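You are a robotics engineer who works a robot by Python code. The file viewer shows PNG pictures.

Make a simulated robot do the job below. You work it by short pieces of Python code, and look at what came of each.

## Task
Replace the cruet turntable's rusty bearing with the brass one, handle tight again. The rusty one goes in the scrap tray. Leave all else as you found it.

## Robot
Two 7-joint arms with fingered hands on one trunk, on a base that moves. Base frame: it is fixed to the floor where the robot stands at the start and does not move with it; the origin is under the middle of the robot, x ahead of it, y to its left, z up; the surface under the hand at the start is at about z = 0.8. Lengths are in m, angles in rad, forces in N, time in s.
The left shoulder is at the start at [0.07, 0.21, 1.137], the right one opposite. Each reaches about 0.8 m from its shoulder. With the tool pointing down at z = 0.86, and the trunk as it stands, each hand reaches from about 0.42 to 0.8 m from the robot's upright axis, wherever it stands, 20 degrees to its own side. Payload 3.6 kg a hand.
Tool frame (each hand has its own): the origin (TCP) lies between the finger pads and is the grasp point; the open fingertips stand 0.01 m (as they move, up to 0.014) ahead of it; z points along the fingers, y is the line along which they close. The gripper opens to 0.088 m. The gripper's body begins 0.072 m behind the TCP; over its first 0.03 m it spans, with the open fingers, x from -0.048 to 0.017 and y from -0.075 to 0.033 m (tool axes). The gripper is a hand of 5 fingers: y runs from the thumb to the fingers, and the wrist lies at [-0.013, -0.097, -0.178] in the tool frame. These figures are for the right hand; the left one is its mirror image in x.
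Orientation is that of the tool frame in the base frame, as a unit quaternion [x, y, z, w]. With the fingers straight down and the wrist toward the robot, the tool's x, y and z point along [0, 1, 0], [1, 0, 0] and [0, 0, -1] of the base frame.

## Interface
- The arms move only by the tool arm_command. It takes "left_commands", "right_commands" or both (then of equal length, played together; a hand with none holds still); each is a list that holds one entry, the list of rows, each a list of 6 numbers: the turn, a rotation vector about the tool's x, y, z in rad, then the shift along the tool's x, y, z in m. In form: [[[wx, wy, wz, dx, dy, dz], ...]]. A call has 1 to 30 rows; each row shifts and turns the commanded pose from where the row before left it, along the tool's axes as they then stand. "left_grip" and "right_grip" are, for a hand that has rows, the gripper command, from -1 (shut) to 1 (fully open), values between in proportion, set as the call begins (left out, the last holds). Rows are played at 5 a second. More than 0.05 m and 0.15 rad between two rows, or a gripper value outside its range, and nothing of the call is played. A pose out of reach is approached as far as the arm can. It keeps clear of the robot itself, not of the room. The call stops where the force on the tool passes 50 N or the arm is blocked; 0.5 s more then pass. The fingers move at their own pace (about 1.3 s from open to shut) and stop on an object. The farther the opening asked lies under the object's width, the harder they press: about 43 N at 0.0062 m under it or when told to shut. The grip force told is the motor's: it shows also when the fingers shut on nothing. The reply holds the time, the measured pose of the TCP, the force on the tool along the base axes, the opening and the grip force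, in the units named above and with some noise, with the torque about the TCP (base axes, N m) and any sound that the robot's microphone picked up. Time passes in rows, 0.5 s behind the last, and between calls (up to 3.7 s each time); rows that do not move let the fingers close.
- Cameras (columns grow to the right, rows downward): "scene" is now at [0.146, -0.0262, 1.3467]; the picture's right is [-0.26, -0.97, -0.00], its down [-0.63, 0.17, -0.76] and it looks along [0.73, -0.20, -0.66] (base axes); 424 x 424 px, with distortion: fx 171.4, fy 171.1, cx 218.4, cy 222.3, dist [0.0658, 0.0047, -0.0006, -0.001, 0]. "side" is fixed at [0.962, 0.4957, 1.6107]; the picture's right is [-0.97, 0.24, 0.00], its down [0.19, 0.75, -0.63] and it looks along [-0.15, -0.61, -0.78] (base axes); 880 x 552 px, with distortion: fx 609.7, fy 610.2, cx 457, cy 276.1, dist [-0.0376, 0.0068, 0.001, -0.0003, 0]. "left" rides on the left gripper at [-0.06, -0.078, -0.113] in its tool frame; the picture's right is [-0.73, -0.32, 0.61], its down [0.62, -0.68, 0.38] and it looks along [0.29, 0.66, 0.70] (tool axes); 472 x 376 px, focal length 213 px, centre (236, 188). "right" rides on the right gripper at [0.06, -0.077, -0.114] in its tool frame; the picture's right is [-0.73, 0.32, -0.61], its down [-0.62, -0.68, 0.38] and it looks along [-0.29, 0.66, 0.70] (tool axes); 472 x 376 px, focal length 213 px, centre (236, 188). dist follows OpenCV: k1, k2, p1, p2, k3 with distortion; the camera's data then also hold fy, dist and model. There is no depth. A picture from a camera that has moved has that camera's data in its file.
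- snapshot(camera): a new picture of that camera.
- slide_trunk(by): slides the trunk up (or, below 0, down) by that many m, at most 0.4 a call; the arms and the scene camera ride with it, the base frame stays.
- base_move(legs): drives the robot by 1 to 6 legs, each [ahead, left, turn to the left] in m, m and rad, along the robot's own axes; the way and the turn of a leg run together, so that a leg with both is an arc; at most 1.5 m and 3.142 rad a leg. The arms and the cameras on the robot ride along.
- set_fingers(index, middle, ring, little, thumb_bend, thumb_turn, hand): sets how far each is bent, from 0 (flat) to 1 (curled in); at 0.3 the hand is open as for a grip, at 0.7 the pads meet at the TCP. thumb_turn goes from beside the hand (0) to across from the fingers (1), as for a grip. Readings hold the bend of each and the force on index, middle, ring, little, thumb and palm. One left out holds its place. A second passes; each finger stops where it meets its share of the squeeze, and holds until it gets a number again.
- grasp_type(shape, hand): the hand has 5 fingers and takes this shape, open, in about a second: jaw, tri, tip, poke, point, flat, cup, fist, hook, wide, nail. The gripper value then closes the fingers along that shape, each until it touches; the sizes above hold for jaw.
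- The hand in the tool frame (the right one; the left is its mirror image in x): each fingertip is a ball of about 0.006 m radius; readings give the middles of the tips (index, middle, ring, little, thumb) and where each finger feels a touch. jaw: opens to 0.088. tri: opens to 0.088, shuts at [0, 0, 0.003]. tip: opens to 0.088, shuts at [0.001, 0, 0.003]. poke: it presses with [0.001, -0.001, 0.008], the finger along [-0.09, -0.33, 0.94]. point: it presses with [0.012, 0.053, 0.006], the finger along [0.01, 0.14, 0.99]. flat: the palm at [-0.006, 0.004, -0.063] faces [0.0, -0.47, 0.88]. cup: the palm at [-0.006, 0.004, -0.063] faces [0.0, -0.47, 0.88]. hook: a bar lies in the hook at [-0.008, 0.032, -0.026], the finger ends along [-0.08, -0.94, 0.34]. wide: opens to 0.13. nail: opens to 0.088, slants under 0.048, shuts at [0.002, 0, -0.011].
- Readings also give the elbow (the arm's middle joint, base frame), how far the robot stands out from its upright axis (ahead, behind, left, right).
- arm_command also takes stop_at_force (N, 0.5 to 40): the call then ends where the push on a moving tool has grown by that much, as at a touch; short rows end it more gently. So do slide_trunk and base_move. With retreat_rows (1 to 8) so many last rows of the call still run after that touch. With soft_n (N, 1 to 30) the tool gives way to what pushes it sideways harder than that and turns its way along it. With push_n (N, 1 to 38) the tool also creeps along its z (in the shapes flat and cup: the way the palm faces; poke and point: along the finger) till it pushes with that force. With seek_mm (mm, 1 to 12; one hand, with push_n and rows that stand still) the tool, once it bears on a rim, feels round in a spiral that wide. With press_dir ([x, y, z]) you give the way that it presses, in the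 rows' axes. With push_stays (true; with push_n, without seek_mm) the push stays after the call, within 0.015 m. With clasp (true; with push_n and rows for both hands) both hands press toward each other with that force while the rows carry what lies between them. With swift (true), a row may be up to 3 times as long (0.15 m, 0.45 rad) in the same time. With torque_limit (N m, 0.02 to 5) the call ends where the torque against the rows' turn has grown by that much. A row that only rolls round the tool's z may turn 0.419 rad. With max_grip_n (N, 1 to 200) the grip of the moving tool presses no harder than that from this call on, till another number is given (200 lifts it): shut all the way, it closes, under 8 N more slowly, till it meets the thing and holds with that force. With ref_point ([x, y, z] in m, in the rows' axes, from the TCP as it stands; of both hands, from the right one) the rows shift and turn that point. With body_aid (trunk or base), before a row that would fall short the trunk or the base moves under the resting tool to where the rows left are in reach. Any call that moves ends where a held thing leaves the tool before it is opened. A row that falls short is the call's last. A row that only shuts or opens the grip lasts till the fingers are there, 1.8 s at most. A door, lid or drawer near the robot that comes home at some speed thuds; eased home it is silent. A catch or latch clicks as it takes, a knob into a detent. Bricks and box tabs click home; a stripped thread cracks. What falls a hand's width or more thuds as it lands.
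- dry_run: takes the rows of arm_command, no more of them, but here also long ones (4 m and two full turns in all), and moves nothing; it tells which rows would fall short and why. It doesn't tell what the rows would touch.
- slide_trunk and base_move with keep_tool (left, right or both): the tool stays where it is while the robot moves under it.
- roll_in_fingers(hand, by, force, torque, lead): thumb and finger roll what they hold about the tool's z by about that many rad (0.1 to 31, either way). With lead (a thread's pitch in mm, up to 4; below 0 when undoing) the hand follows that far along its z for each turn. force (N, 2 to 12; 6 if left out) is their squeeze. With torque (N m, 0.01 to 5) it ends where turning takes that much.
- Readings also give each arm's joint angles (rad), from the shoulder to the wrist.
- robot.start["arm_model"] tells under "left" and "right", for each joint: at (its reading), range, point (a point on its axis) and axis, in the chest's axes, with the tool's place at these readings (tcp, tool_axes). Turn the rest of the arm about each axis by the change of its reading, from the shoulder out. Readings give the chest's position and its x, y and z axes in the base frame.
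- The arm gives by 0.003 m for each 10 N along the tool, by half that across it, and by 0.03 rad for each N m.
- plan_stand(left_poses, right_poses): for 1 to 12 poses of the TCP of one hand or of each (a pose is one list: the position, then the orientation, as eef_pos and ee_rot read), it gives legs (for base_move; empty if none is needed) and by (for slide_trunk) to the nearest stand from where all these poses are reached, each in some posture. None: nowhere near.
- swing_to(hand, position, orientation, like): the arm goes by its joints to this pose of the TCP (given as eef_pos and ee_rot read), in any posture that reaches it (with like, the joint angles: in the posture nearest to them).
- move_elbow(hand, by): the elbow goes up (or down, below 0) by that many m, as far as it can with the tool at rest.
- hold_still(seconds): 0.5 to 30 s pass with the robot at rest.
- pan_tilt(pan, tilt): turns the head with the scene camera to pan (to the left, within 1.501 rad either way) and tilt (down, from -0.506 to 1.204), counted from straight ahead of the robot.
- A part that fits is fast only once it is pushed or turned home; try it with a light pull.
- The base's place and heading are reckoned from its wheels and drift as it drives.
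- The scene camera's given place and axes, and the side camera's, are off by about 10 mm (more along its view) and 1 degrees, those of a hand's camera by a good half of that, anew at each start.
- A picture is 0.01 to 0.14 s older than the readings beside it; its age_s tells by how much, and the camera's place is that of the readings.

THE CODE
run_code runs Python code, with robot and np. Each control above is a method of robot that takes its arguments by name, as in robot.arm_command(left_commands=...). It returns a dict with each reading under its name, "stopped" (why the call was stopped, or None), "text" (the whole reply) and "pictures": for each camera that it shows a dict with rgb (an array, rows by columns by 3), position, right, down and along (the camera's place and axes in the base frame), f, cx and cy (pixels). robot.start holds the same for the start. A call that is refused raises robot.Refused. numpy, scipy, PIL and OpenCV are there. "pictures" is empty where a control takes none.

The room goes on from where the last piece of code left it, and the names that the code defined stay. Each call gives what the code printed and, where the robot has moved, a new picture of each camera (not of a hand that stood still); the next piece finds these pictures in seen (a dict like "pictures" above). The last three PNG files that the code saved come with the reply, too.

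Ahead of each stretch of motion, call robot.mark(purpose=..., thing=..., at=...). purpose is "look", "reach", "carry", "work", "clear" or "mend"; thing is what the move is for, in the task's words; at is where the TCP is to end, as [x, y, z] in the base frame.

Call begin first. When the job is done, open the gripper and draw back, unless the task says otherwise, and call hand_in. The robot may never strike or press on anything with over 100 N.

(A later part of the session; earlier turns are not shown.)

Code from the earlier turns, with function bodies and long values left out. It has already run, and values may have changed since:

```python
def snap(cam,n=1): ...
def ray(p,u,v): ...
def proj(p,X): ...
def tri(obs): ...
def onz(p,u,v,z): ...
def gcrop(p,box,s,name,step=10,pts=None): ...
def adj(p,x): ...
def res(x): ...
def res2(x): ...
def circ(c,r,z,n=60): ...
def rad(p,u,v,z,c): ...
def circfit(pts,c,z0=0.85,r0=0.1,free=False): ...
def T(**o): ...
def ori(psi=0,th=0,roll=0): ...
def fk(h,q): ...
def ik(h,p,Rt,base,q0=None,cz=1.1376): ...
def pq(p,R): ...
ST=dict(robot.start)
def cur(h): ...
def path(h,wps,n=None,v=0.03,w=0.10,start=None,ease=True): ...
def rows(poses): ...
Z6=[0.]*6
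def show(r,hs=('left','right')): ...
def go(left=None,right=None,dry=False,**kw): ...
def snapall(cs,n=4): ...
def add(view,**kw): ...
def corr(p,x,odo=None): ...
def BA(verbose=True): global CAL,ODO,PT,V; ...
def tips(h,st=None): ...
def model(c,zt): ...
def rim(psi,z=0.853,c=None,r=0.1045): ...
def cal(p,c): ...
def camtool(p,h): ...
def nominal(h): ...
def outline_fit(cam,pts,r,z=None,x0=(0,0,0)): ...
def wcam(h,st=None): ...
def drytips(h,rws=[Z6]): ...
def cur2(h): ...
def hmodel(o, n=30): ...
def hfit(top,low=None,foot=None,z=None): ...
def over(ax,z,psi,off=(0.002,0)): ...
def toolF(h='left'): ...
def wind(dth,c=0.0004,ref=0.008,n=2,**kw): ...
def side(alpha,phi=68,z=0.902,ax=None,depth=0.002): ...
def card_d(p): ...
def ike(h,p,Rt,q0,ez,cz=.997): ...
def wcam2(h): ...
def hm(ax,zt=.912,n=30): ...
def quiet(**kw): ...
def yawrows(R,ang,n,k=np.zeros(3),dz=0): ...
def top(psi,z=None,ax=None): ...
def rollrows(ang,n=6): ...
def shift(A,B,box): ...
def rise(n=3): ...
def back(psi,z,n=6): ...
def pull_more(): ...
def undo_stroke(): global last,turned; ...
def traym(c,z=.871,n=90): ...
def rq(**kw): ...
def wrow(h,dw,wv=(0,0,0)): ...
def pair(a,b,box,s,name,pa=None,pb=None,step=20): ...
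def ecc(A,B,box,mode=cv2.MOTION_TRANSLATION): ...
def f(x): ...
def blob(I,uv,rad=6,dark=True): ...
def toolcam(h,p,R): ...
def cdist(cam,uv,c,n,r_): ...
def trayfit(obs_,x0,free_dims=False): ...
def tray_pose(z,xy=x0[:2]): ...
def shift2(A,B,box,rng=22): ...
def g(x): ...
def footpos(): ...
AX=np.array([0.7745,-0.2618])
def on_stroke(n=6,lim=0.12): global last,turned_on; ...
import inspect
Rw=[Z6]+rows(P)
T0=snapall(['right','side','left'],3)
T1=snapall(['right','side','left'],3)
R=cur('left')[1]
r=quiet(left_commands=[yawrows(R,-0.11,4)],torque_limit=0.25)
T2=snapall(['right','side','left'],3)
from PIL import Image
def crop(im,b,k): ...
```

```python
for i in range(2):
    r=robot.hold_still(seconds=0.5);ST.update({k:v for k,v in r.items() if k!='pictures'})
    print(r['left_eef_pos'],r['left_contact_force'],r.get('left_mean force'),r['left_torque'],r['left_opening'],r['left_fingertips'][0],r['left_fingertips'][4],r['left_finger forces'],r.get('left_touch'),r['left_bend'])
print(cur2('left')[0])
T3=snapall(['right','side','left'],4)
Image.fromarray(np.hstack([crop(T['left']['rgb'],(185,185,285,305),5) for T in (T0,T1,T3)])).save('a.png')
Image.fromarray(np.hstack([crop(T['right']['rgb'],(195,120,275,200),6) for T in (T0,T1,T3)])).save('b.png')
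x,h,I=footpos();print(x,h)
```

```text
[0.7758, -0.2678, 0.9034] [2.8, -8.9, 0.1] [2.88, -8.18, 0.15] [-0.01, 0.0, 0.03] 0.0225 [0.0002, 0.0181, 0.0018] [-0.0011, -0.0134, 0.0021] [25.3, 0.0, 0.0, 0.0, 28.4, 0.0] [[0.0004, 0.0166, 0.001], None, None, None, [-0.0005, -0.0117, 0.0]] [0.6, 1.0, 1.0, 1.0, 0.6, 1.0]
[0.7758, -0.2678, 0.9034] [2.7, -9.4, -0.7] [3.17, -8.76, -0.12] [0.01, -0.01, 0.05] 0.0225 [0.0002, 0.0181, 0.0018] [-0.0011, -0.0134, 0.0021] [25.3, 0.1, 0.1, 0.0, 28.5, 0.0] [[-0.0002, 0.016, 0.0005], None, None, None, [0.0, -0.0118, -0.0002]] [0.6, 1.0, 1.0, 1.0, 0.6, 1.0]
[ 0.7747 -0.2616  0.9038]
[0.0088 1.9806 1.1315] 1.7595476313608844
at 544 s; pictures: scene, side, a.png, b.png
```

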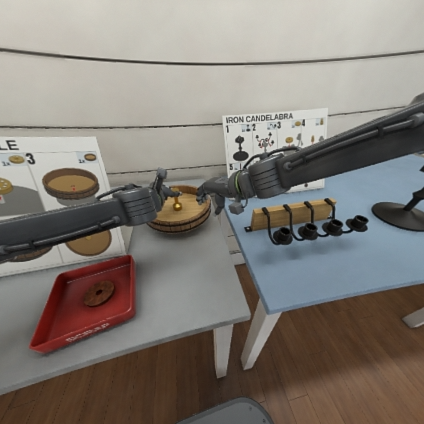

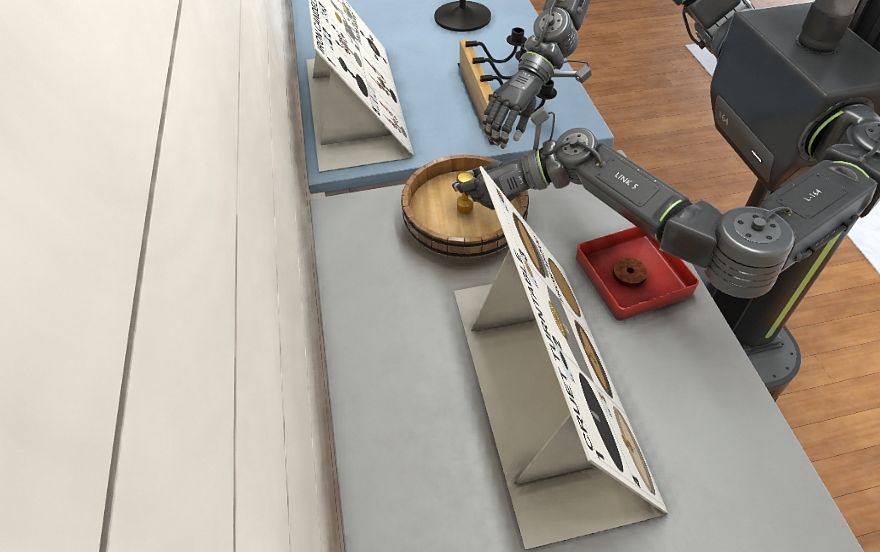

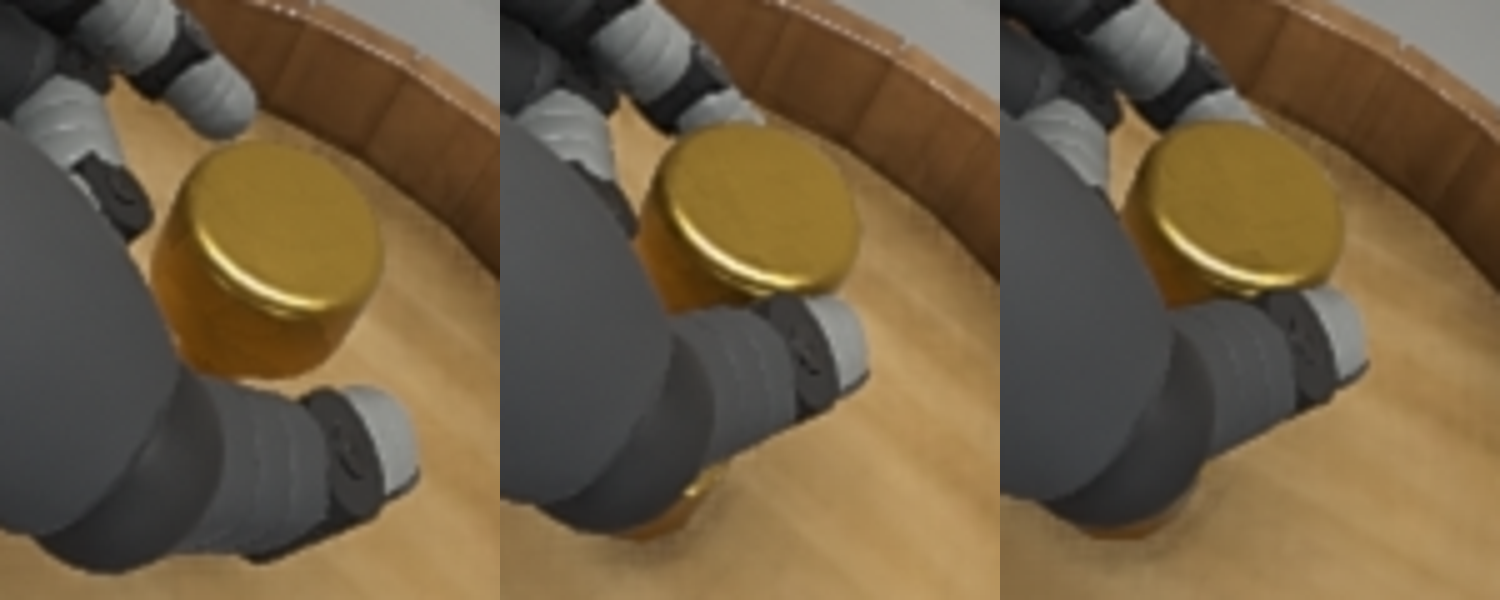

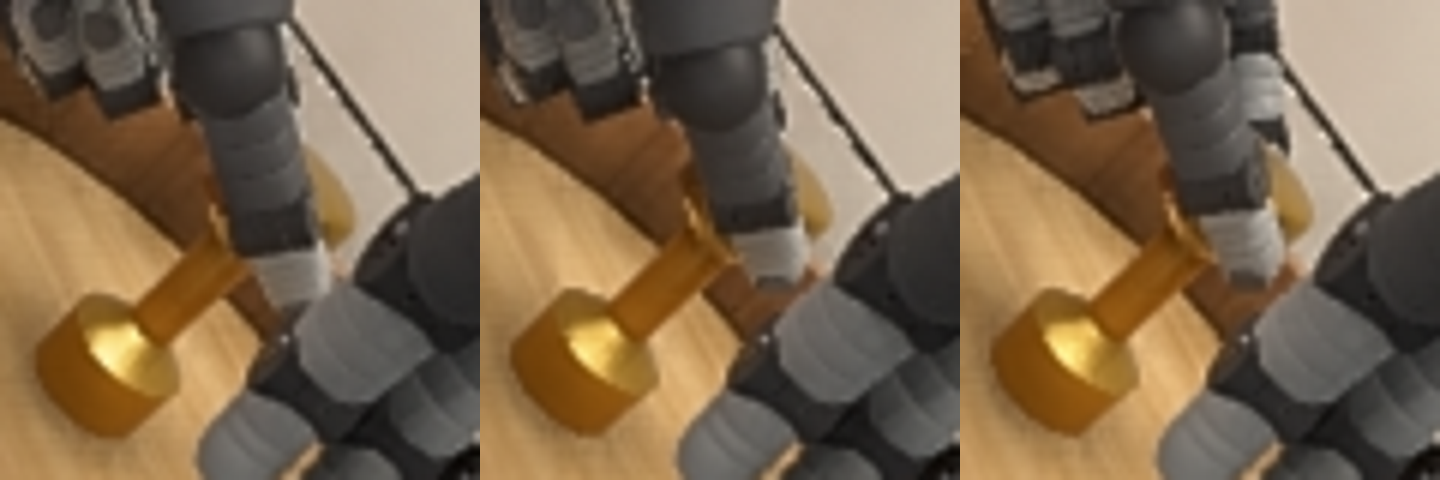

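```python
print([k for k in ST if k not in ('text',)])
import cv2
from scipy import ndimage as ndi
def rect(p,c,z=0.912,half=0.018,n=181):
    g=np.linspace(-half,half,n);X,Y=np.meshgrid(g,-g)
    P=np.c_[c[0]+X.ravel(),c[1]+Y.ravel(),np.full(X.size,z)]
    uv=proj(p,P).astype(np.float32)
    return cv2.remap(p['rgb'].astype(np.float32),uv[:,0].reshape(n,n),uv[:,1].reshape(n,n),cv2.INTER_CUBIC)
T4=snapall(['left'],10)
ims=[rect(T['left'],AX,half=.024,n=241) for T in (T0,T1,T3,T4)]
o=[]
for im in ims:
    g=im.mean(2);hp=g-ndi.gaussian_filter(g,8)
    o.append(np.clip(128+hp*25,0,255))
Image.fromarray(np.vstack([np.hstack([np.clip(i,0,255) for i in ims]),np.repeat(np.hstack(o)[:,:,None],3,2)]).astype(np.uint8)).resize((241*4*3//2,241*3)).save('a.png')
```

```text
['stopped', 'time_s', 'left_eef_pos', 'left_ee_rot', 'left_contact_force', 'left_torque', 'left_opening', 'left_finger_force', 'left_shape', 'left_bend', 'left_finger forces', 'left_fingertips', 'left_joint angles', 'left_elbow', 'right_eef_pos', 'right_ee_rot', 'right_contact_force', 'right_torque', 'right_opening', 'right_finger_force', 'right_shape', 'right_bend', 'right_finger forces', 'right_fingertips', 'right_joint angles', 'right_elbow', 'trunk travel left (down, up)', 'robot x, y, heading', 'stands out', 'chest position', 'chest axes', 'head pan, tilt', 'pictures', 'arm_model', "left joints allow a turn about the tool's z of", "right joints allow a turn about the tool's z of", 'left_mean force', 'right_mean force', 'right_touch', 'fingers rolled', 'strokes', 'left_touch', 'stopped in row 1 (left hand)', 'stopped in row 6 (left hand)', 'stopped in row 5 (left hand)', 'stopped in row 9 (left hand)', 'stopped in row 8 (right hand)', 'stopped in row 10 (left hand)']
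at 544 s; pictures: a.png
```

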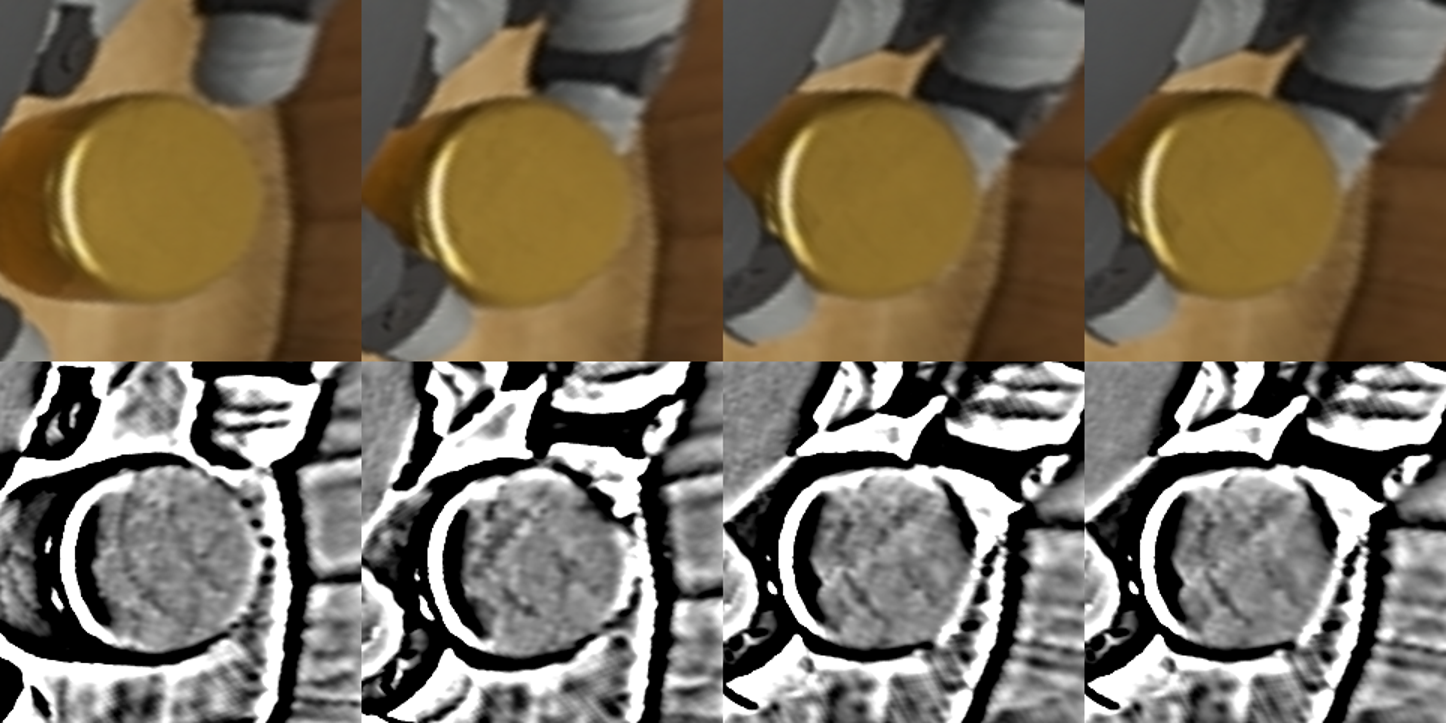

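```python
R=cur('left')[1]
rw=yawrows(R,-0.12,4)
d=R.T@np.array([0.0003,-0.0012,0])/4
rw=[[*x[:3],*(np.array(x[3:])+d).tolist()] for x in rw]
r=quiet(left_commands=[rw],torque_limit=0.3)
print(r.get('left_touch'),[l for l in r['text'].split('\n') if not any(l.startswith(k) for k in ('left','right','chest','trunk','robot','stands','head','time'))])
T5=snapall(['left','side','right'],8)
def knobview(Ts,name='a.png'):
    ims=[rect(T['left'],AX,half=.024,n=241) for T in Ts]
    o=[]
    for im in ims:
        g=im.mean(2);hp=g-ndi.gaussian_filter(g,8);o.append(np.clip(128+hp*25,0,255))
    Image.fromarray(np.vstack([np.hstack([np.clip(i,0,255) for i in ims]),np.repeat(np.hstack(o)[:,:,None],3,2)]).astype(np.uint8)).resize((241*len(Ts)*3//2,241*3)).save(name)
knobview([T1,T4,T5])
```

```text
t546 psi 26.7 [0.7745, -0.2701, 0.9038] F [0.9, -12.4, 0.4] T [-0.01, 0.01, 0.03] idx [-1.9 17.1  1.9] th [ -0.5 -12.    1.7] [23.0, 0.1, 27.4] open 0.0221  []
[[0.0003, 0.0149, 0.0006], None, None, None, [0.0012, -0.0099, -0.0018]] []
at 546 s; pictures: scene, left, side, a.png
```

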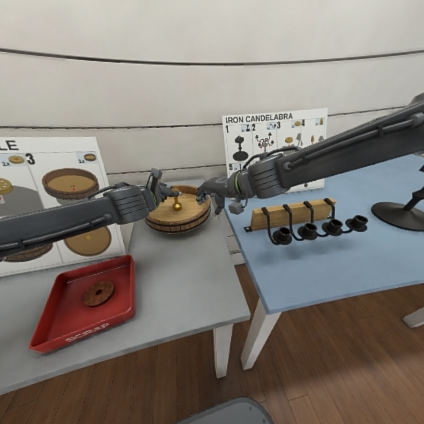

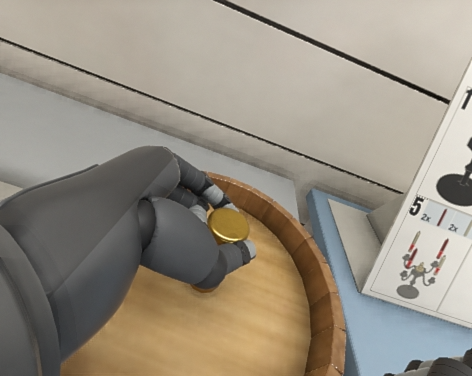

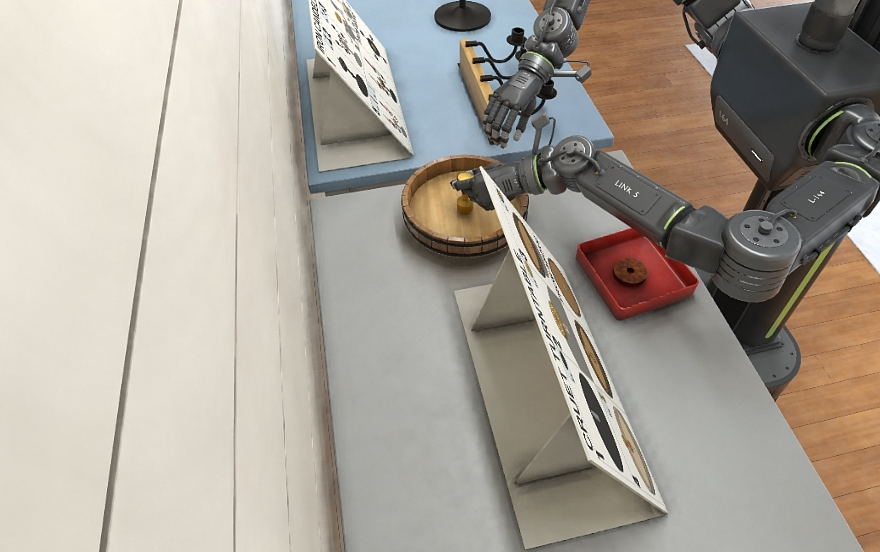

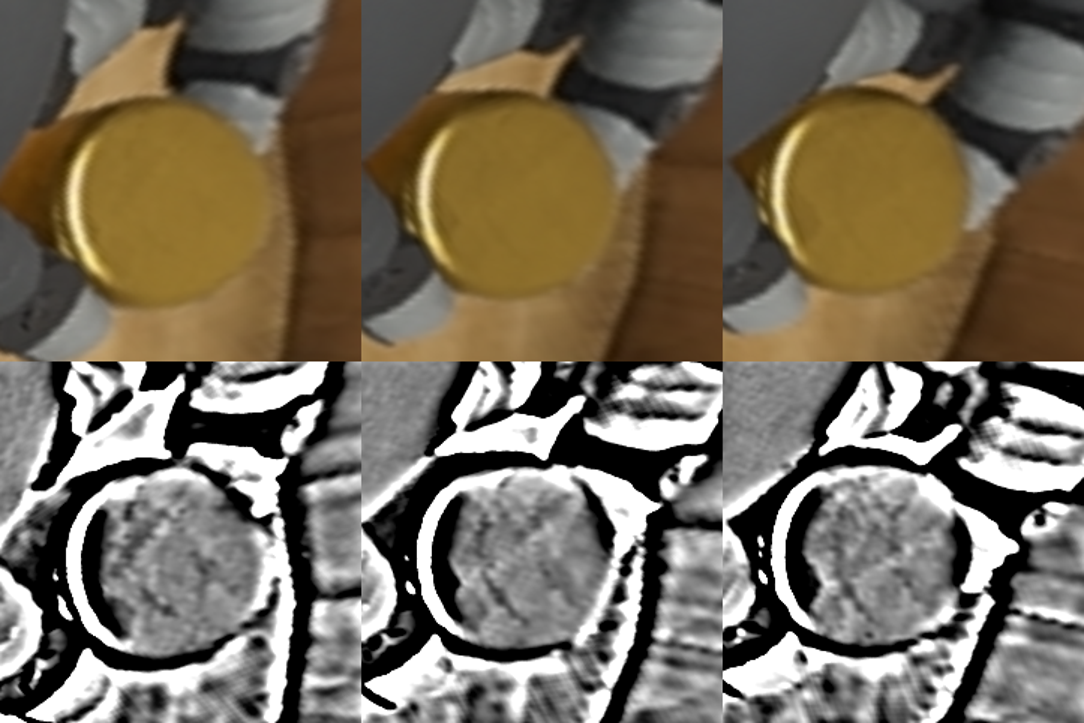

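```python
r=quiet(left_commands=[[Z6]],left_grip=0.0)
print(cur2('left')[0])
T6=snapall(['left','side','right'],10)
knobview([T1,T4,T5,T6])
x,h,I=footpos();print(x,h)
```

```text
t549 psi 26.9 [0.7725, -0.2688, 0.9057] F [-9.4, 6.5, 2.4] T [0.06, -0.07, 0.2] idx [ 0.4 27.5  2.5] th [  0.5 -29.    3.2] [0.0, 10.3, 0.0] open 0.0441  []
[ 0.7749 -0.2634  0.9038]
[ 0.9172  0.3081 -0.6122] 0.9071262855583219
at 549 s; pictures: scene, right, left, side, a.png
```

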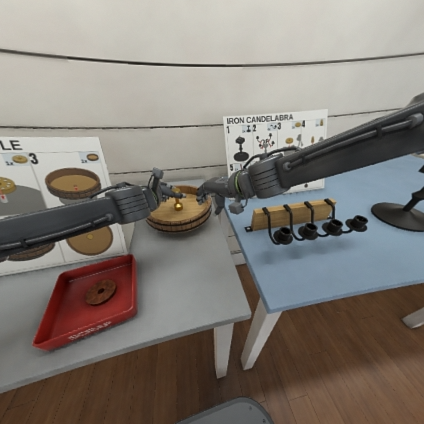

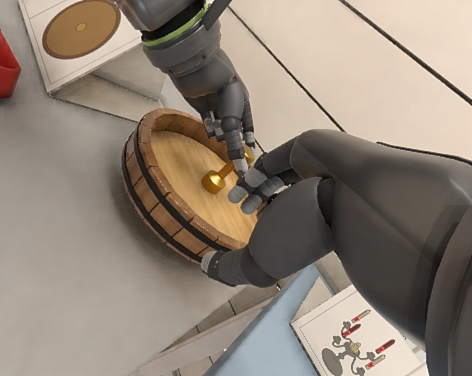

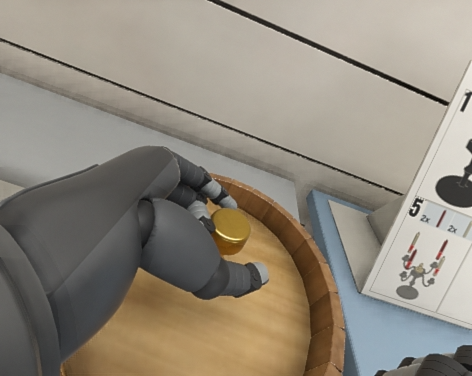

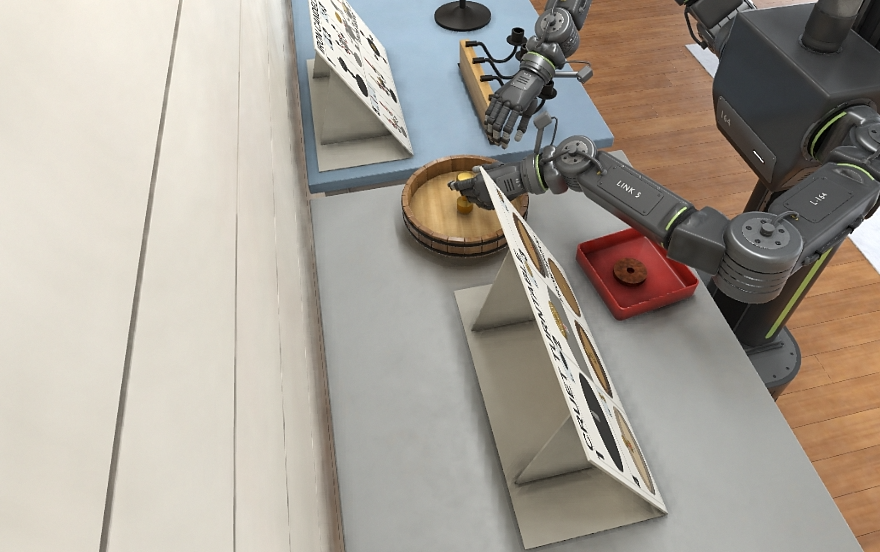

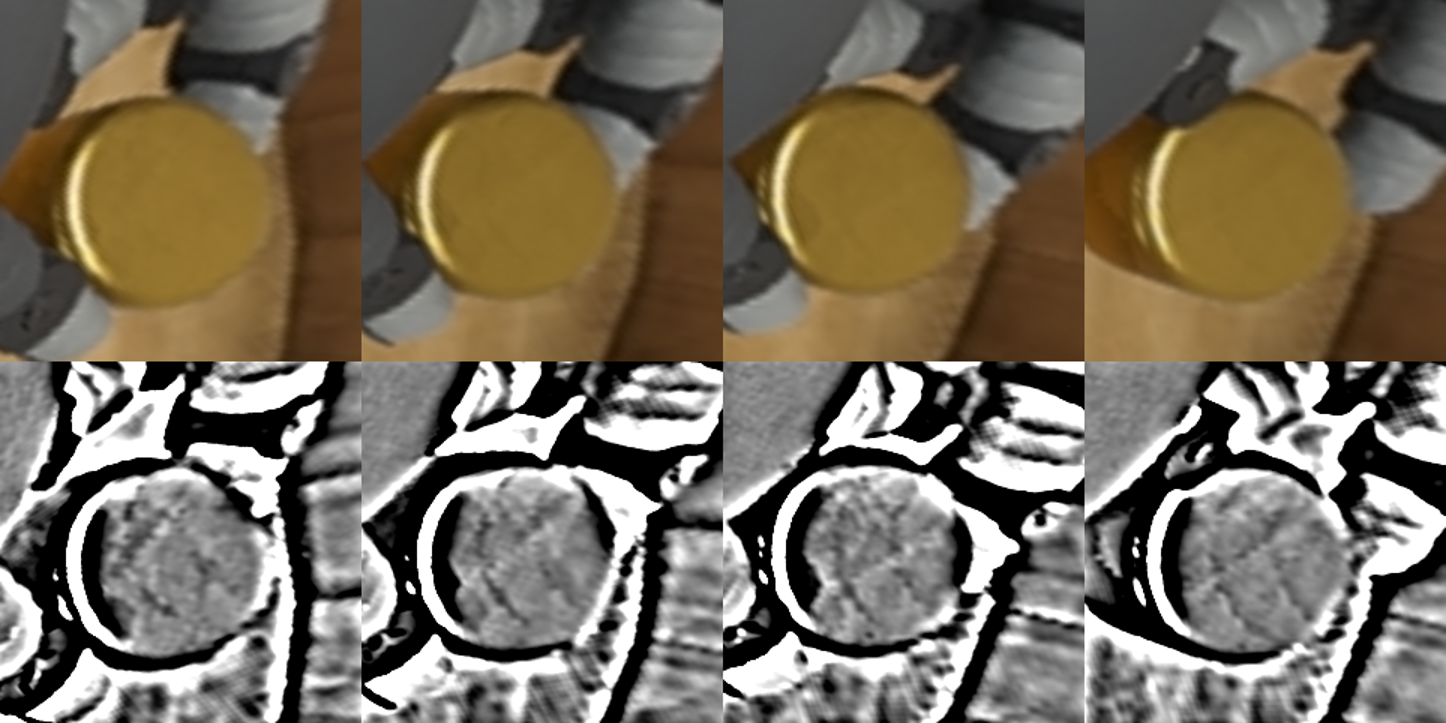

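```python
def ab(A,B,box,k):
    a=crop(A,box,k);b=crop(B,box,k)
    d=np.clip(128+3*(b.astype(float)-a.astype(float)),0,255).astype(np.uint8)
    return np.hstack([a,b,d])
Image.fromarray(ab(T0['side']['rgb'],T6['side']['rgb'],(400,120,700,552),2)).save('a.png')
Image.fromarray(ab(T0['right']['rgb'],T6['right']['rgb'],(0,0,280,280),2)).save('b.png')
Image.fromarray(ab(T0['side']['rgb'],T5['side']['rgb'],(400,120,700,552),2)).save('c.png')
print(ST['left_joint angles'],ST['left_elbow'],ST['robot x, y, heading'],ST['chest position'])
print([j['range'] for j in robot.start['arm_model']['left']['joints']] if 'joints' in robot.start['arm_model']['left'] else robot.start['arm_model']['left'])
```

```text
[1.588, 0.525, -1.648, 1.679, 0.506, -0.812, 2.499] [0.4657, 0.0826, 1.0025] [0.1134, -0.2561, -0.001] [0.1189, -0.2559, 0.9994]
{'at': [2.01935, 0.33441, -1.65335, 1.49941, 1.3919, -1.41215, 1.18752], 'range': [[-1.15192, 2.96706], [-0.40143, 2.56563], [-2.56563, 2.56563], [0.03491, 2.51327], [-2.86234, 2.86234], [-1.41372, 1.41372], [-3.00197, 3.00197]], 'point': [[0.0672, 0.1436, 0.0002], [0.0672, 0.2115, 0.0001], [0.1454, 0.2417, 0.038], [0.3376, 0.2849, 0.1283], [0.3979, 0.2111, 0.1493], [0.4752, 0.0298, 0.1688], [0.5085, 0.0298, 0.125]], 'axis': [[0.0, -1.0, 0.0011], [-0.4359, 0.001, 0.9], [-0.8501, -0.3287, -0.4114], [0.41, 0.077, -0.9088], [-0.3902, 0.9154, -0.0985], [-0.7382, -0.375, -0.5607], [-0.6049, 0.0003, 0.7963]], 'slides': [False, False, False, False, False, False, False], 'tcp': [0.5728, 0.0171, -0.0086], 'tool_axes': [[-0.0007, 1.0, -0.001], [1.0, 0.0007, 0.0039], [0.0039, -0.001, -1.0]]}
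at 549 s; pictures: a.png, b.png, c.png
```

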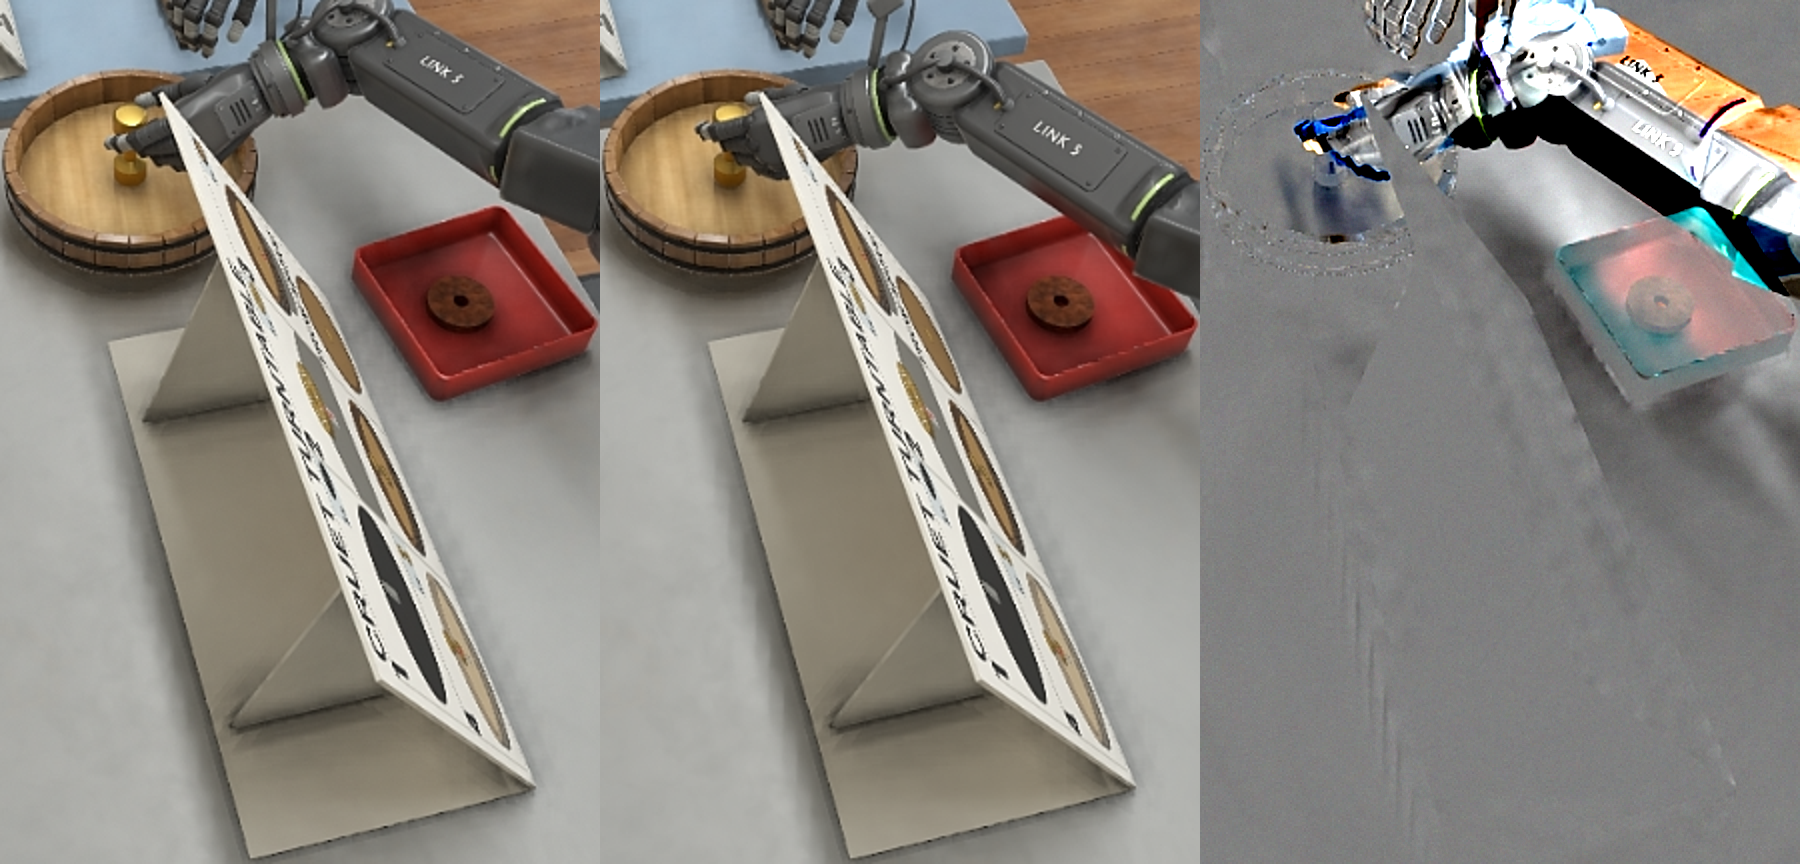

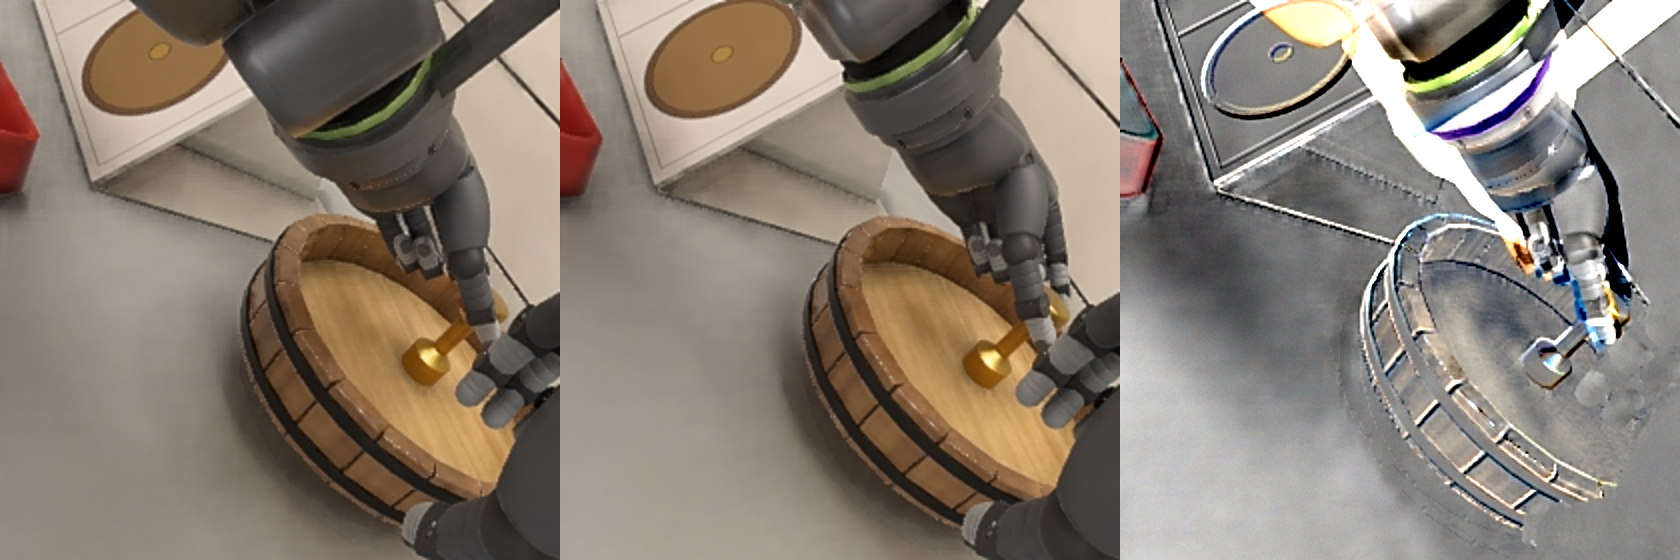

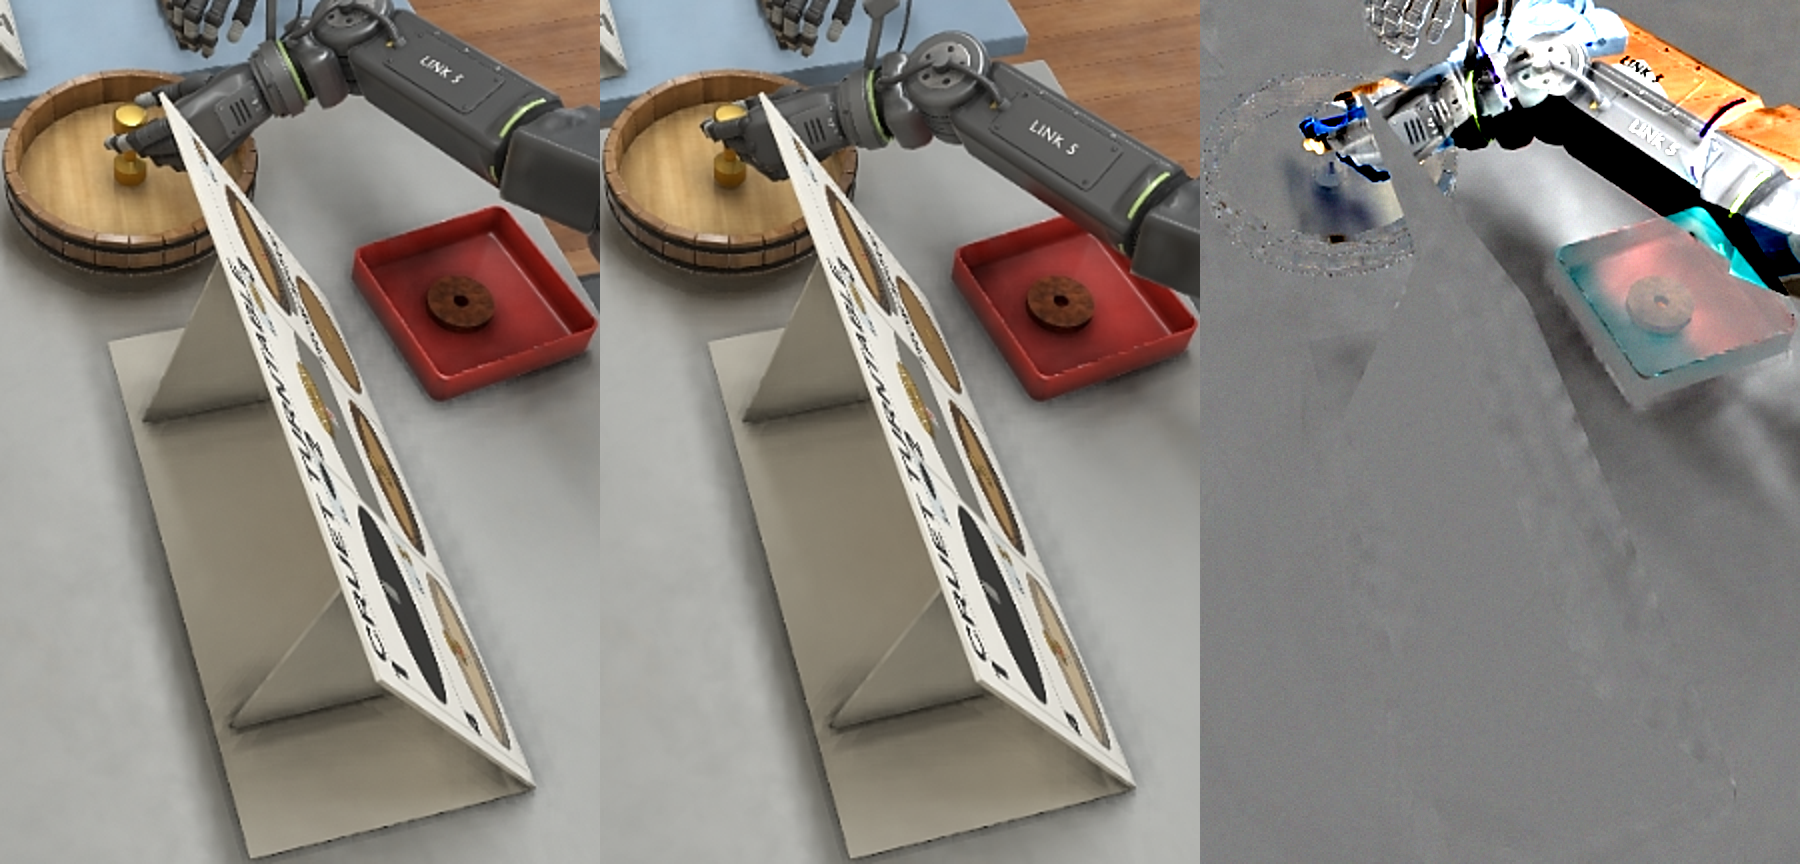

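```python
def sidep(psi,fwd=-0.004,lat=0.0,z=0.9038):
    f=np.array([np.sin(np.radians(psi)),-np.cos(np.radians(psi))]);y=np.array([np.cos(np.radians(psi)),np.sin(np.radians(psi))])
    return (np.r_[AX+f*fwd+y*lat,z],ori(psi,0,-60))
def rel():
    p,R=cur('left');t=np.array(ST['left_fingertips'])[[0,4]]@R.T+p
    y=R[:2,1]/np.linalg.norm(R[:2,1]);f=np.array([y[1],-y[0]])
    m=t.mean(0);d=AX-m[:2];F=np.array(ST['left_contact_force'][:2]);rr=AX-p[:2]
    print('   knob ahead of tips %.1f mm, to index %.1f mm, tips z %.4f, gap %.1f; Ffwd %.1f Flat %.1f; T axis %.3f'%(d@f*1000,d@y*1000,m[2],np.linalg.norm(t[0]-t[1])*1000,F@f,F@y,ST['left_torque'][2]-(rr[0]*F[1]-rr[1]*F[0])))
rel()
tg=sidep(48)
P=path('left',[sidep(34,-0.005),tg],w=.1,start=cur2('left'))
print(len(P))
robot.mark(purpose='reach',thing='handle',at=[float(v) for v in tg[0]])
r=quiet(left_commands=[rows(P)]);rel();print(tg[0],cur2('left')[0])
T7=snapall(['left','side','right'],6)
knobview([T0,T6,T7])
```

```text
knob ahead of tips -7.6 mm, to index 5.7 mm, tips z 0.9039, gap 56.5; Ffwd -10.0 Flat -5.4; T axis 0.121
7
t550 psi 47.8 [0.7714, -0.2588, 0.9022] F [-0.4, 0.9, -0.6] T [-0.03, -0.01, 0.03] idx [-0.4 28.   2.7] th [  0.5 -29.    3.2] [0.1, 0.1, 0.0] open 0.0442  []
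   knob ahead of tips 1.8 mm, to index 0.4 mm, tips z 0.9007, gap 57.0; Ffwd -0.9 Flat 0.4; T axis 0.028
[ 0.7715 -0.2591  0.9038] [ 0.7716 -0.2592  0.9035]
at 550 s; pictures: scene, left, side, a.png
```

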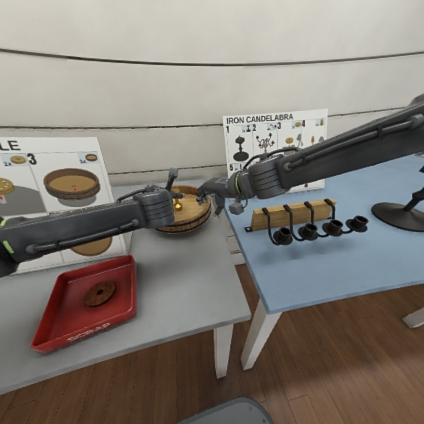

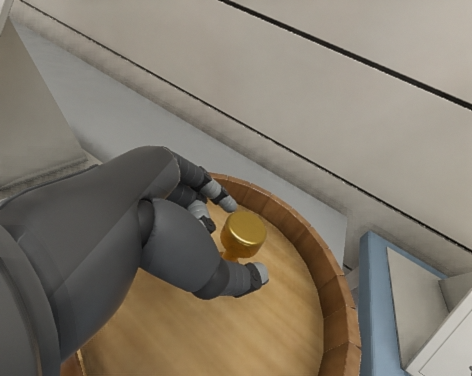

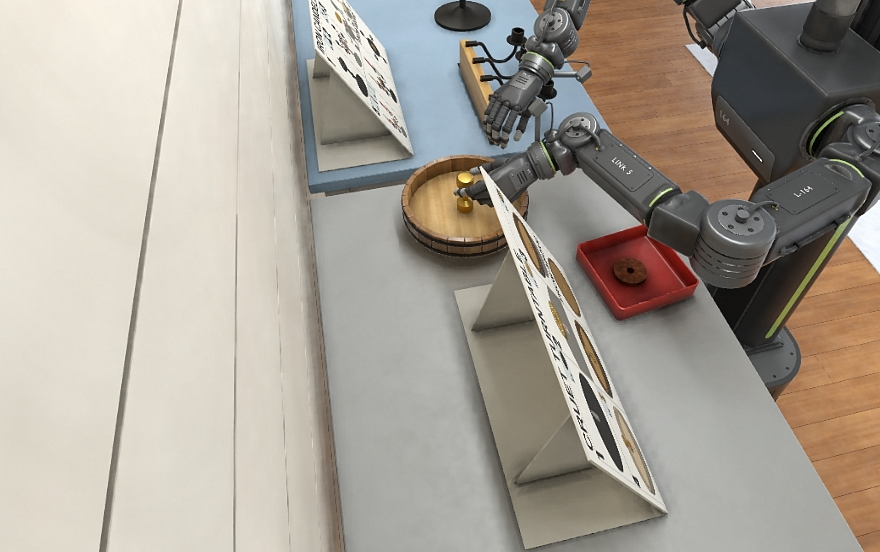

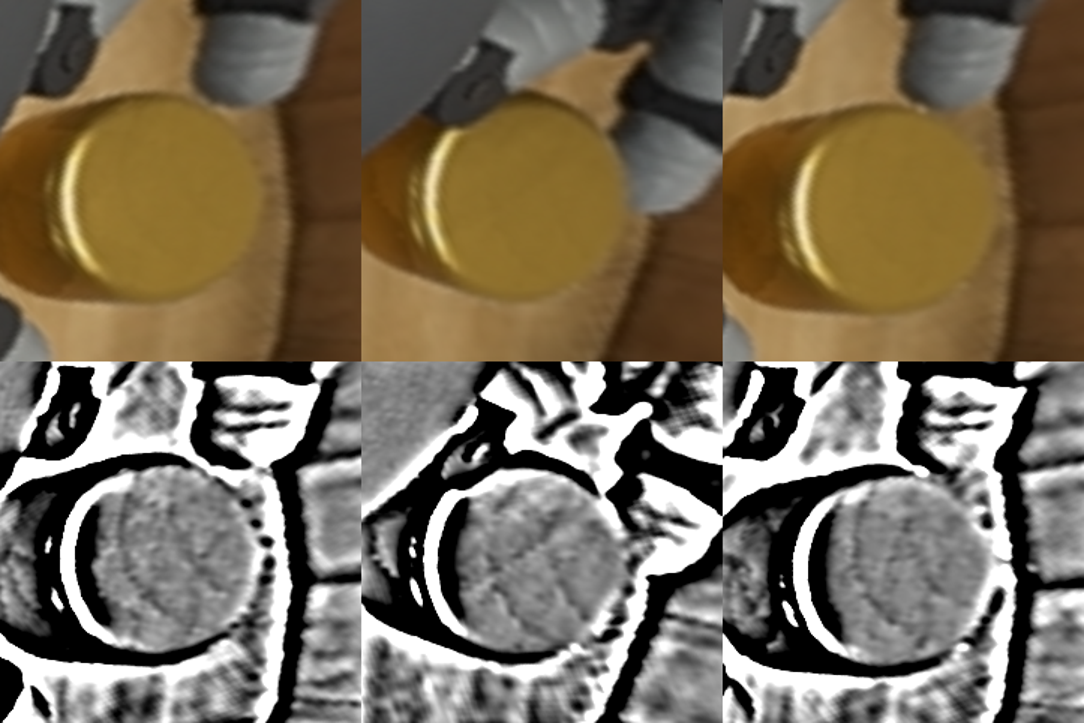

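```python
robot.mark(purpose='work',thing='handle',at=[float(v) for v in tg[0]])
r=quiet(left_commands=[[wrow('left',[0,0,0.0013]),Z6,Z6,Z6]],left_grip=-1,max_grip_n=40);rel()
print(r.get('left_touch'),cur2('left')[0])
```

```text
t552 psi 47.7 [0.7725, -0.2595, 0.904] F [-1.7, -4.2, 1.0] T [-0.02, 0.01, -0.05] idx [-0.2 18.3  3.1] th [  0.1 -17.2   2.1] [28.4, 0.0, 32.8] open 0.0239  []
   knob ahead of tips 0.8 mm, to index -0.9 mm, tips z 0.9027, gap 35.5; Ffwd 1.6 Flat -4.2; T axis -0.038
[[0.0002, 0.0154, 0.0036], None, None, None, [0.0003, -0.0135, 0.0023]] [ 0.7713 -0.2591  0.905 ]
at 552 s; pictures: scene, left, side
```

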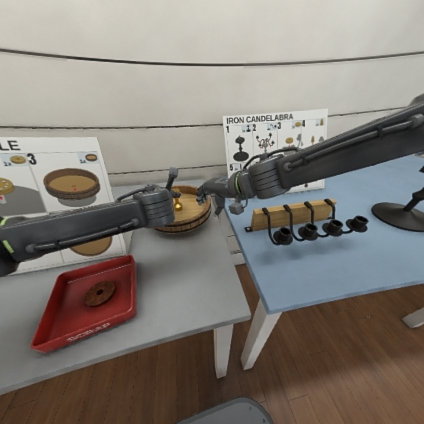

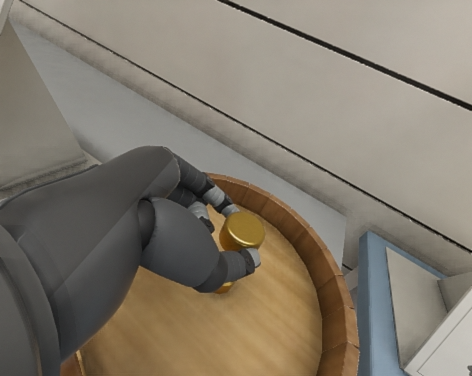

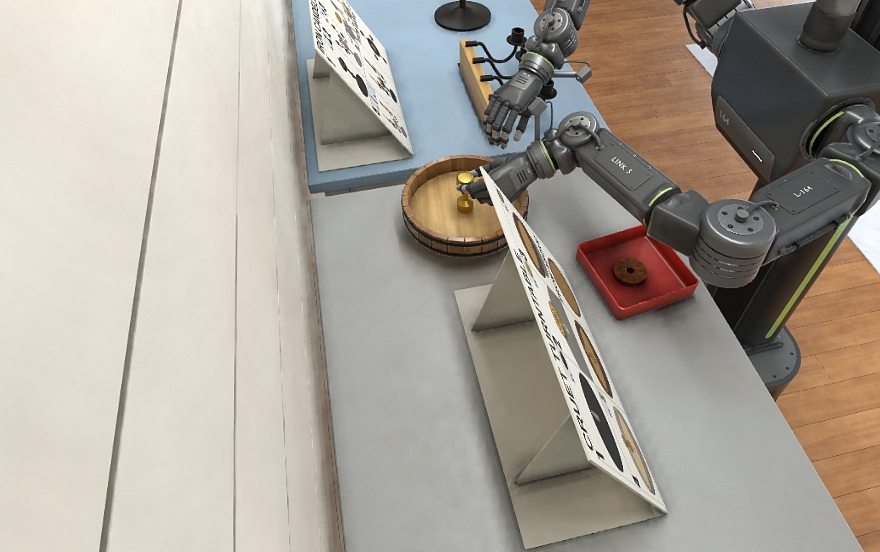

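```python
def tstep(ang,n=4,lim=0.5,fwd=0.0):
    p,R=cur('left');k=R.T@np.r_[AX-p[:2],0]
    rw=yawrows(R,-ang,n,k)
    if fwd:
        y=R[:2,1]/np.linalg.norm(R[:2,1]);d=R.T@np.array([y[1],-y[0],0])*fwd/n
        rw=[[*x[:3],*(np.array(x[3:])+d).tolist()] for x in rw]
    r=quiet(left_commands=[rw],torque_limit=lim);rel()
    ex=[l for l in r['text'].split('\n') if not any(l.startswith(k) for k in ('left','right','chest','trunk','robot','stands','head','time'))]
    if ex: print(ex)
    return r
T8=snapall(['left','side','right'],6)
r=tstep(0.14)
```

```text
t553 psi 40.2 [0.7704, -0.2604, 0.9036] F [-2.5, -5.9, 0.7] T [0.06, -0.1, 0.17] idx [ 0.  19.8  1.2] th [ -1.4 -14.4   2.1] [27.8, 0.1, 34.1] open 0.0239  []
   knob ahead of tips 1.9 mm, to index -0.5 mm, tips z 0.9034, gap 34.2; Ffwd 2.9 Flat -5.7; T axis 0.198
at 553 s; pictures: scene, left, side
```

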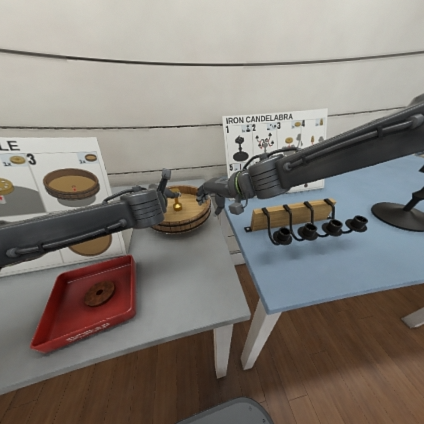

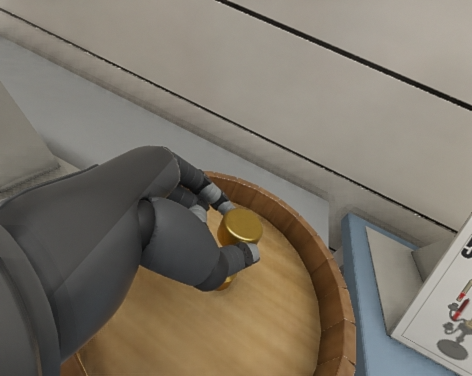

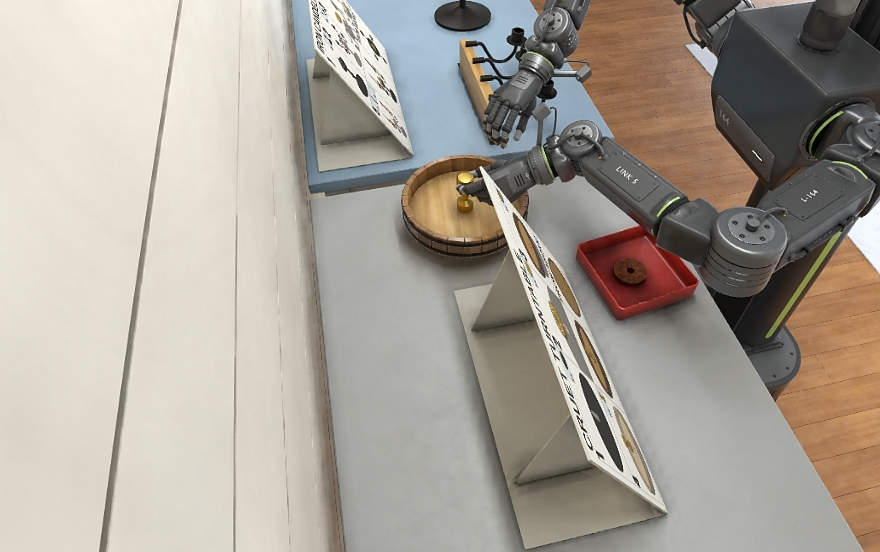

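```python
r=tstep(0.10,3)
print(r.get('left_touch'))
```

```text
t554 psi 34.6 [0.7708, -0.2601, 0.9037] F [-5.1, -5.5, -0.2] T [0.06, -0.01, 0.26] idx [ 0.  19.8  1.2] th [ -1.4 -14.4   2.1] [27.5, 0.0, 35.2] open 0.0239  []
   knob ahead of tips 1.7 mm, to index -0.6 mm, tips z 0.9035, gap 34.2; Ffwd 1.6 Flat -7.3; T axis 0.289
[[-0.0002, 0.0175, 0.0011], None, None, None, [-0.001, -0.0122, 0.0015]]
at 554 s; pictures: scene, left, side
```

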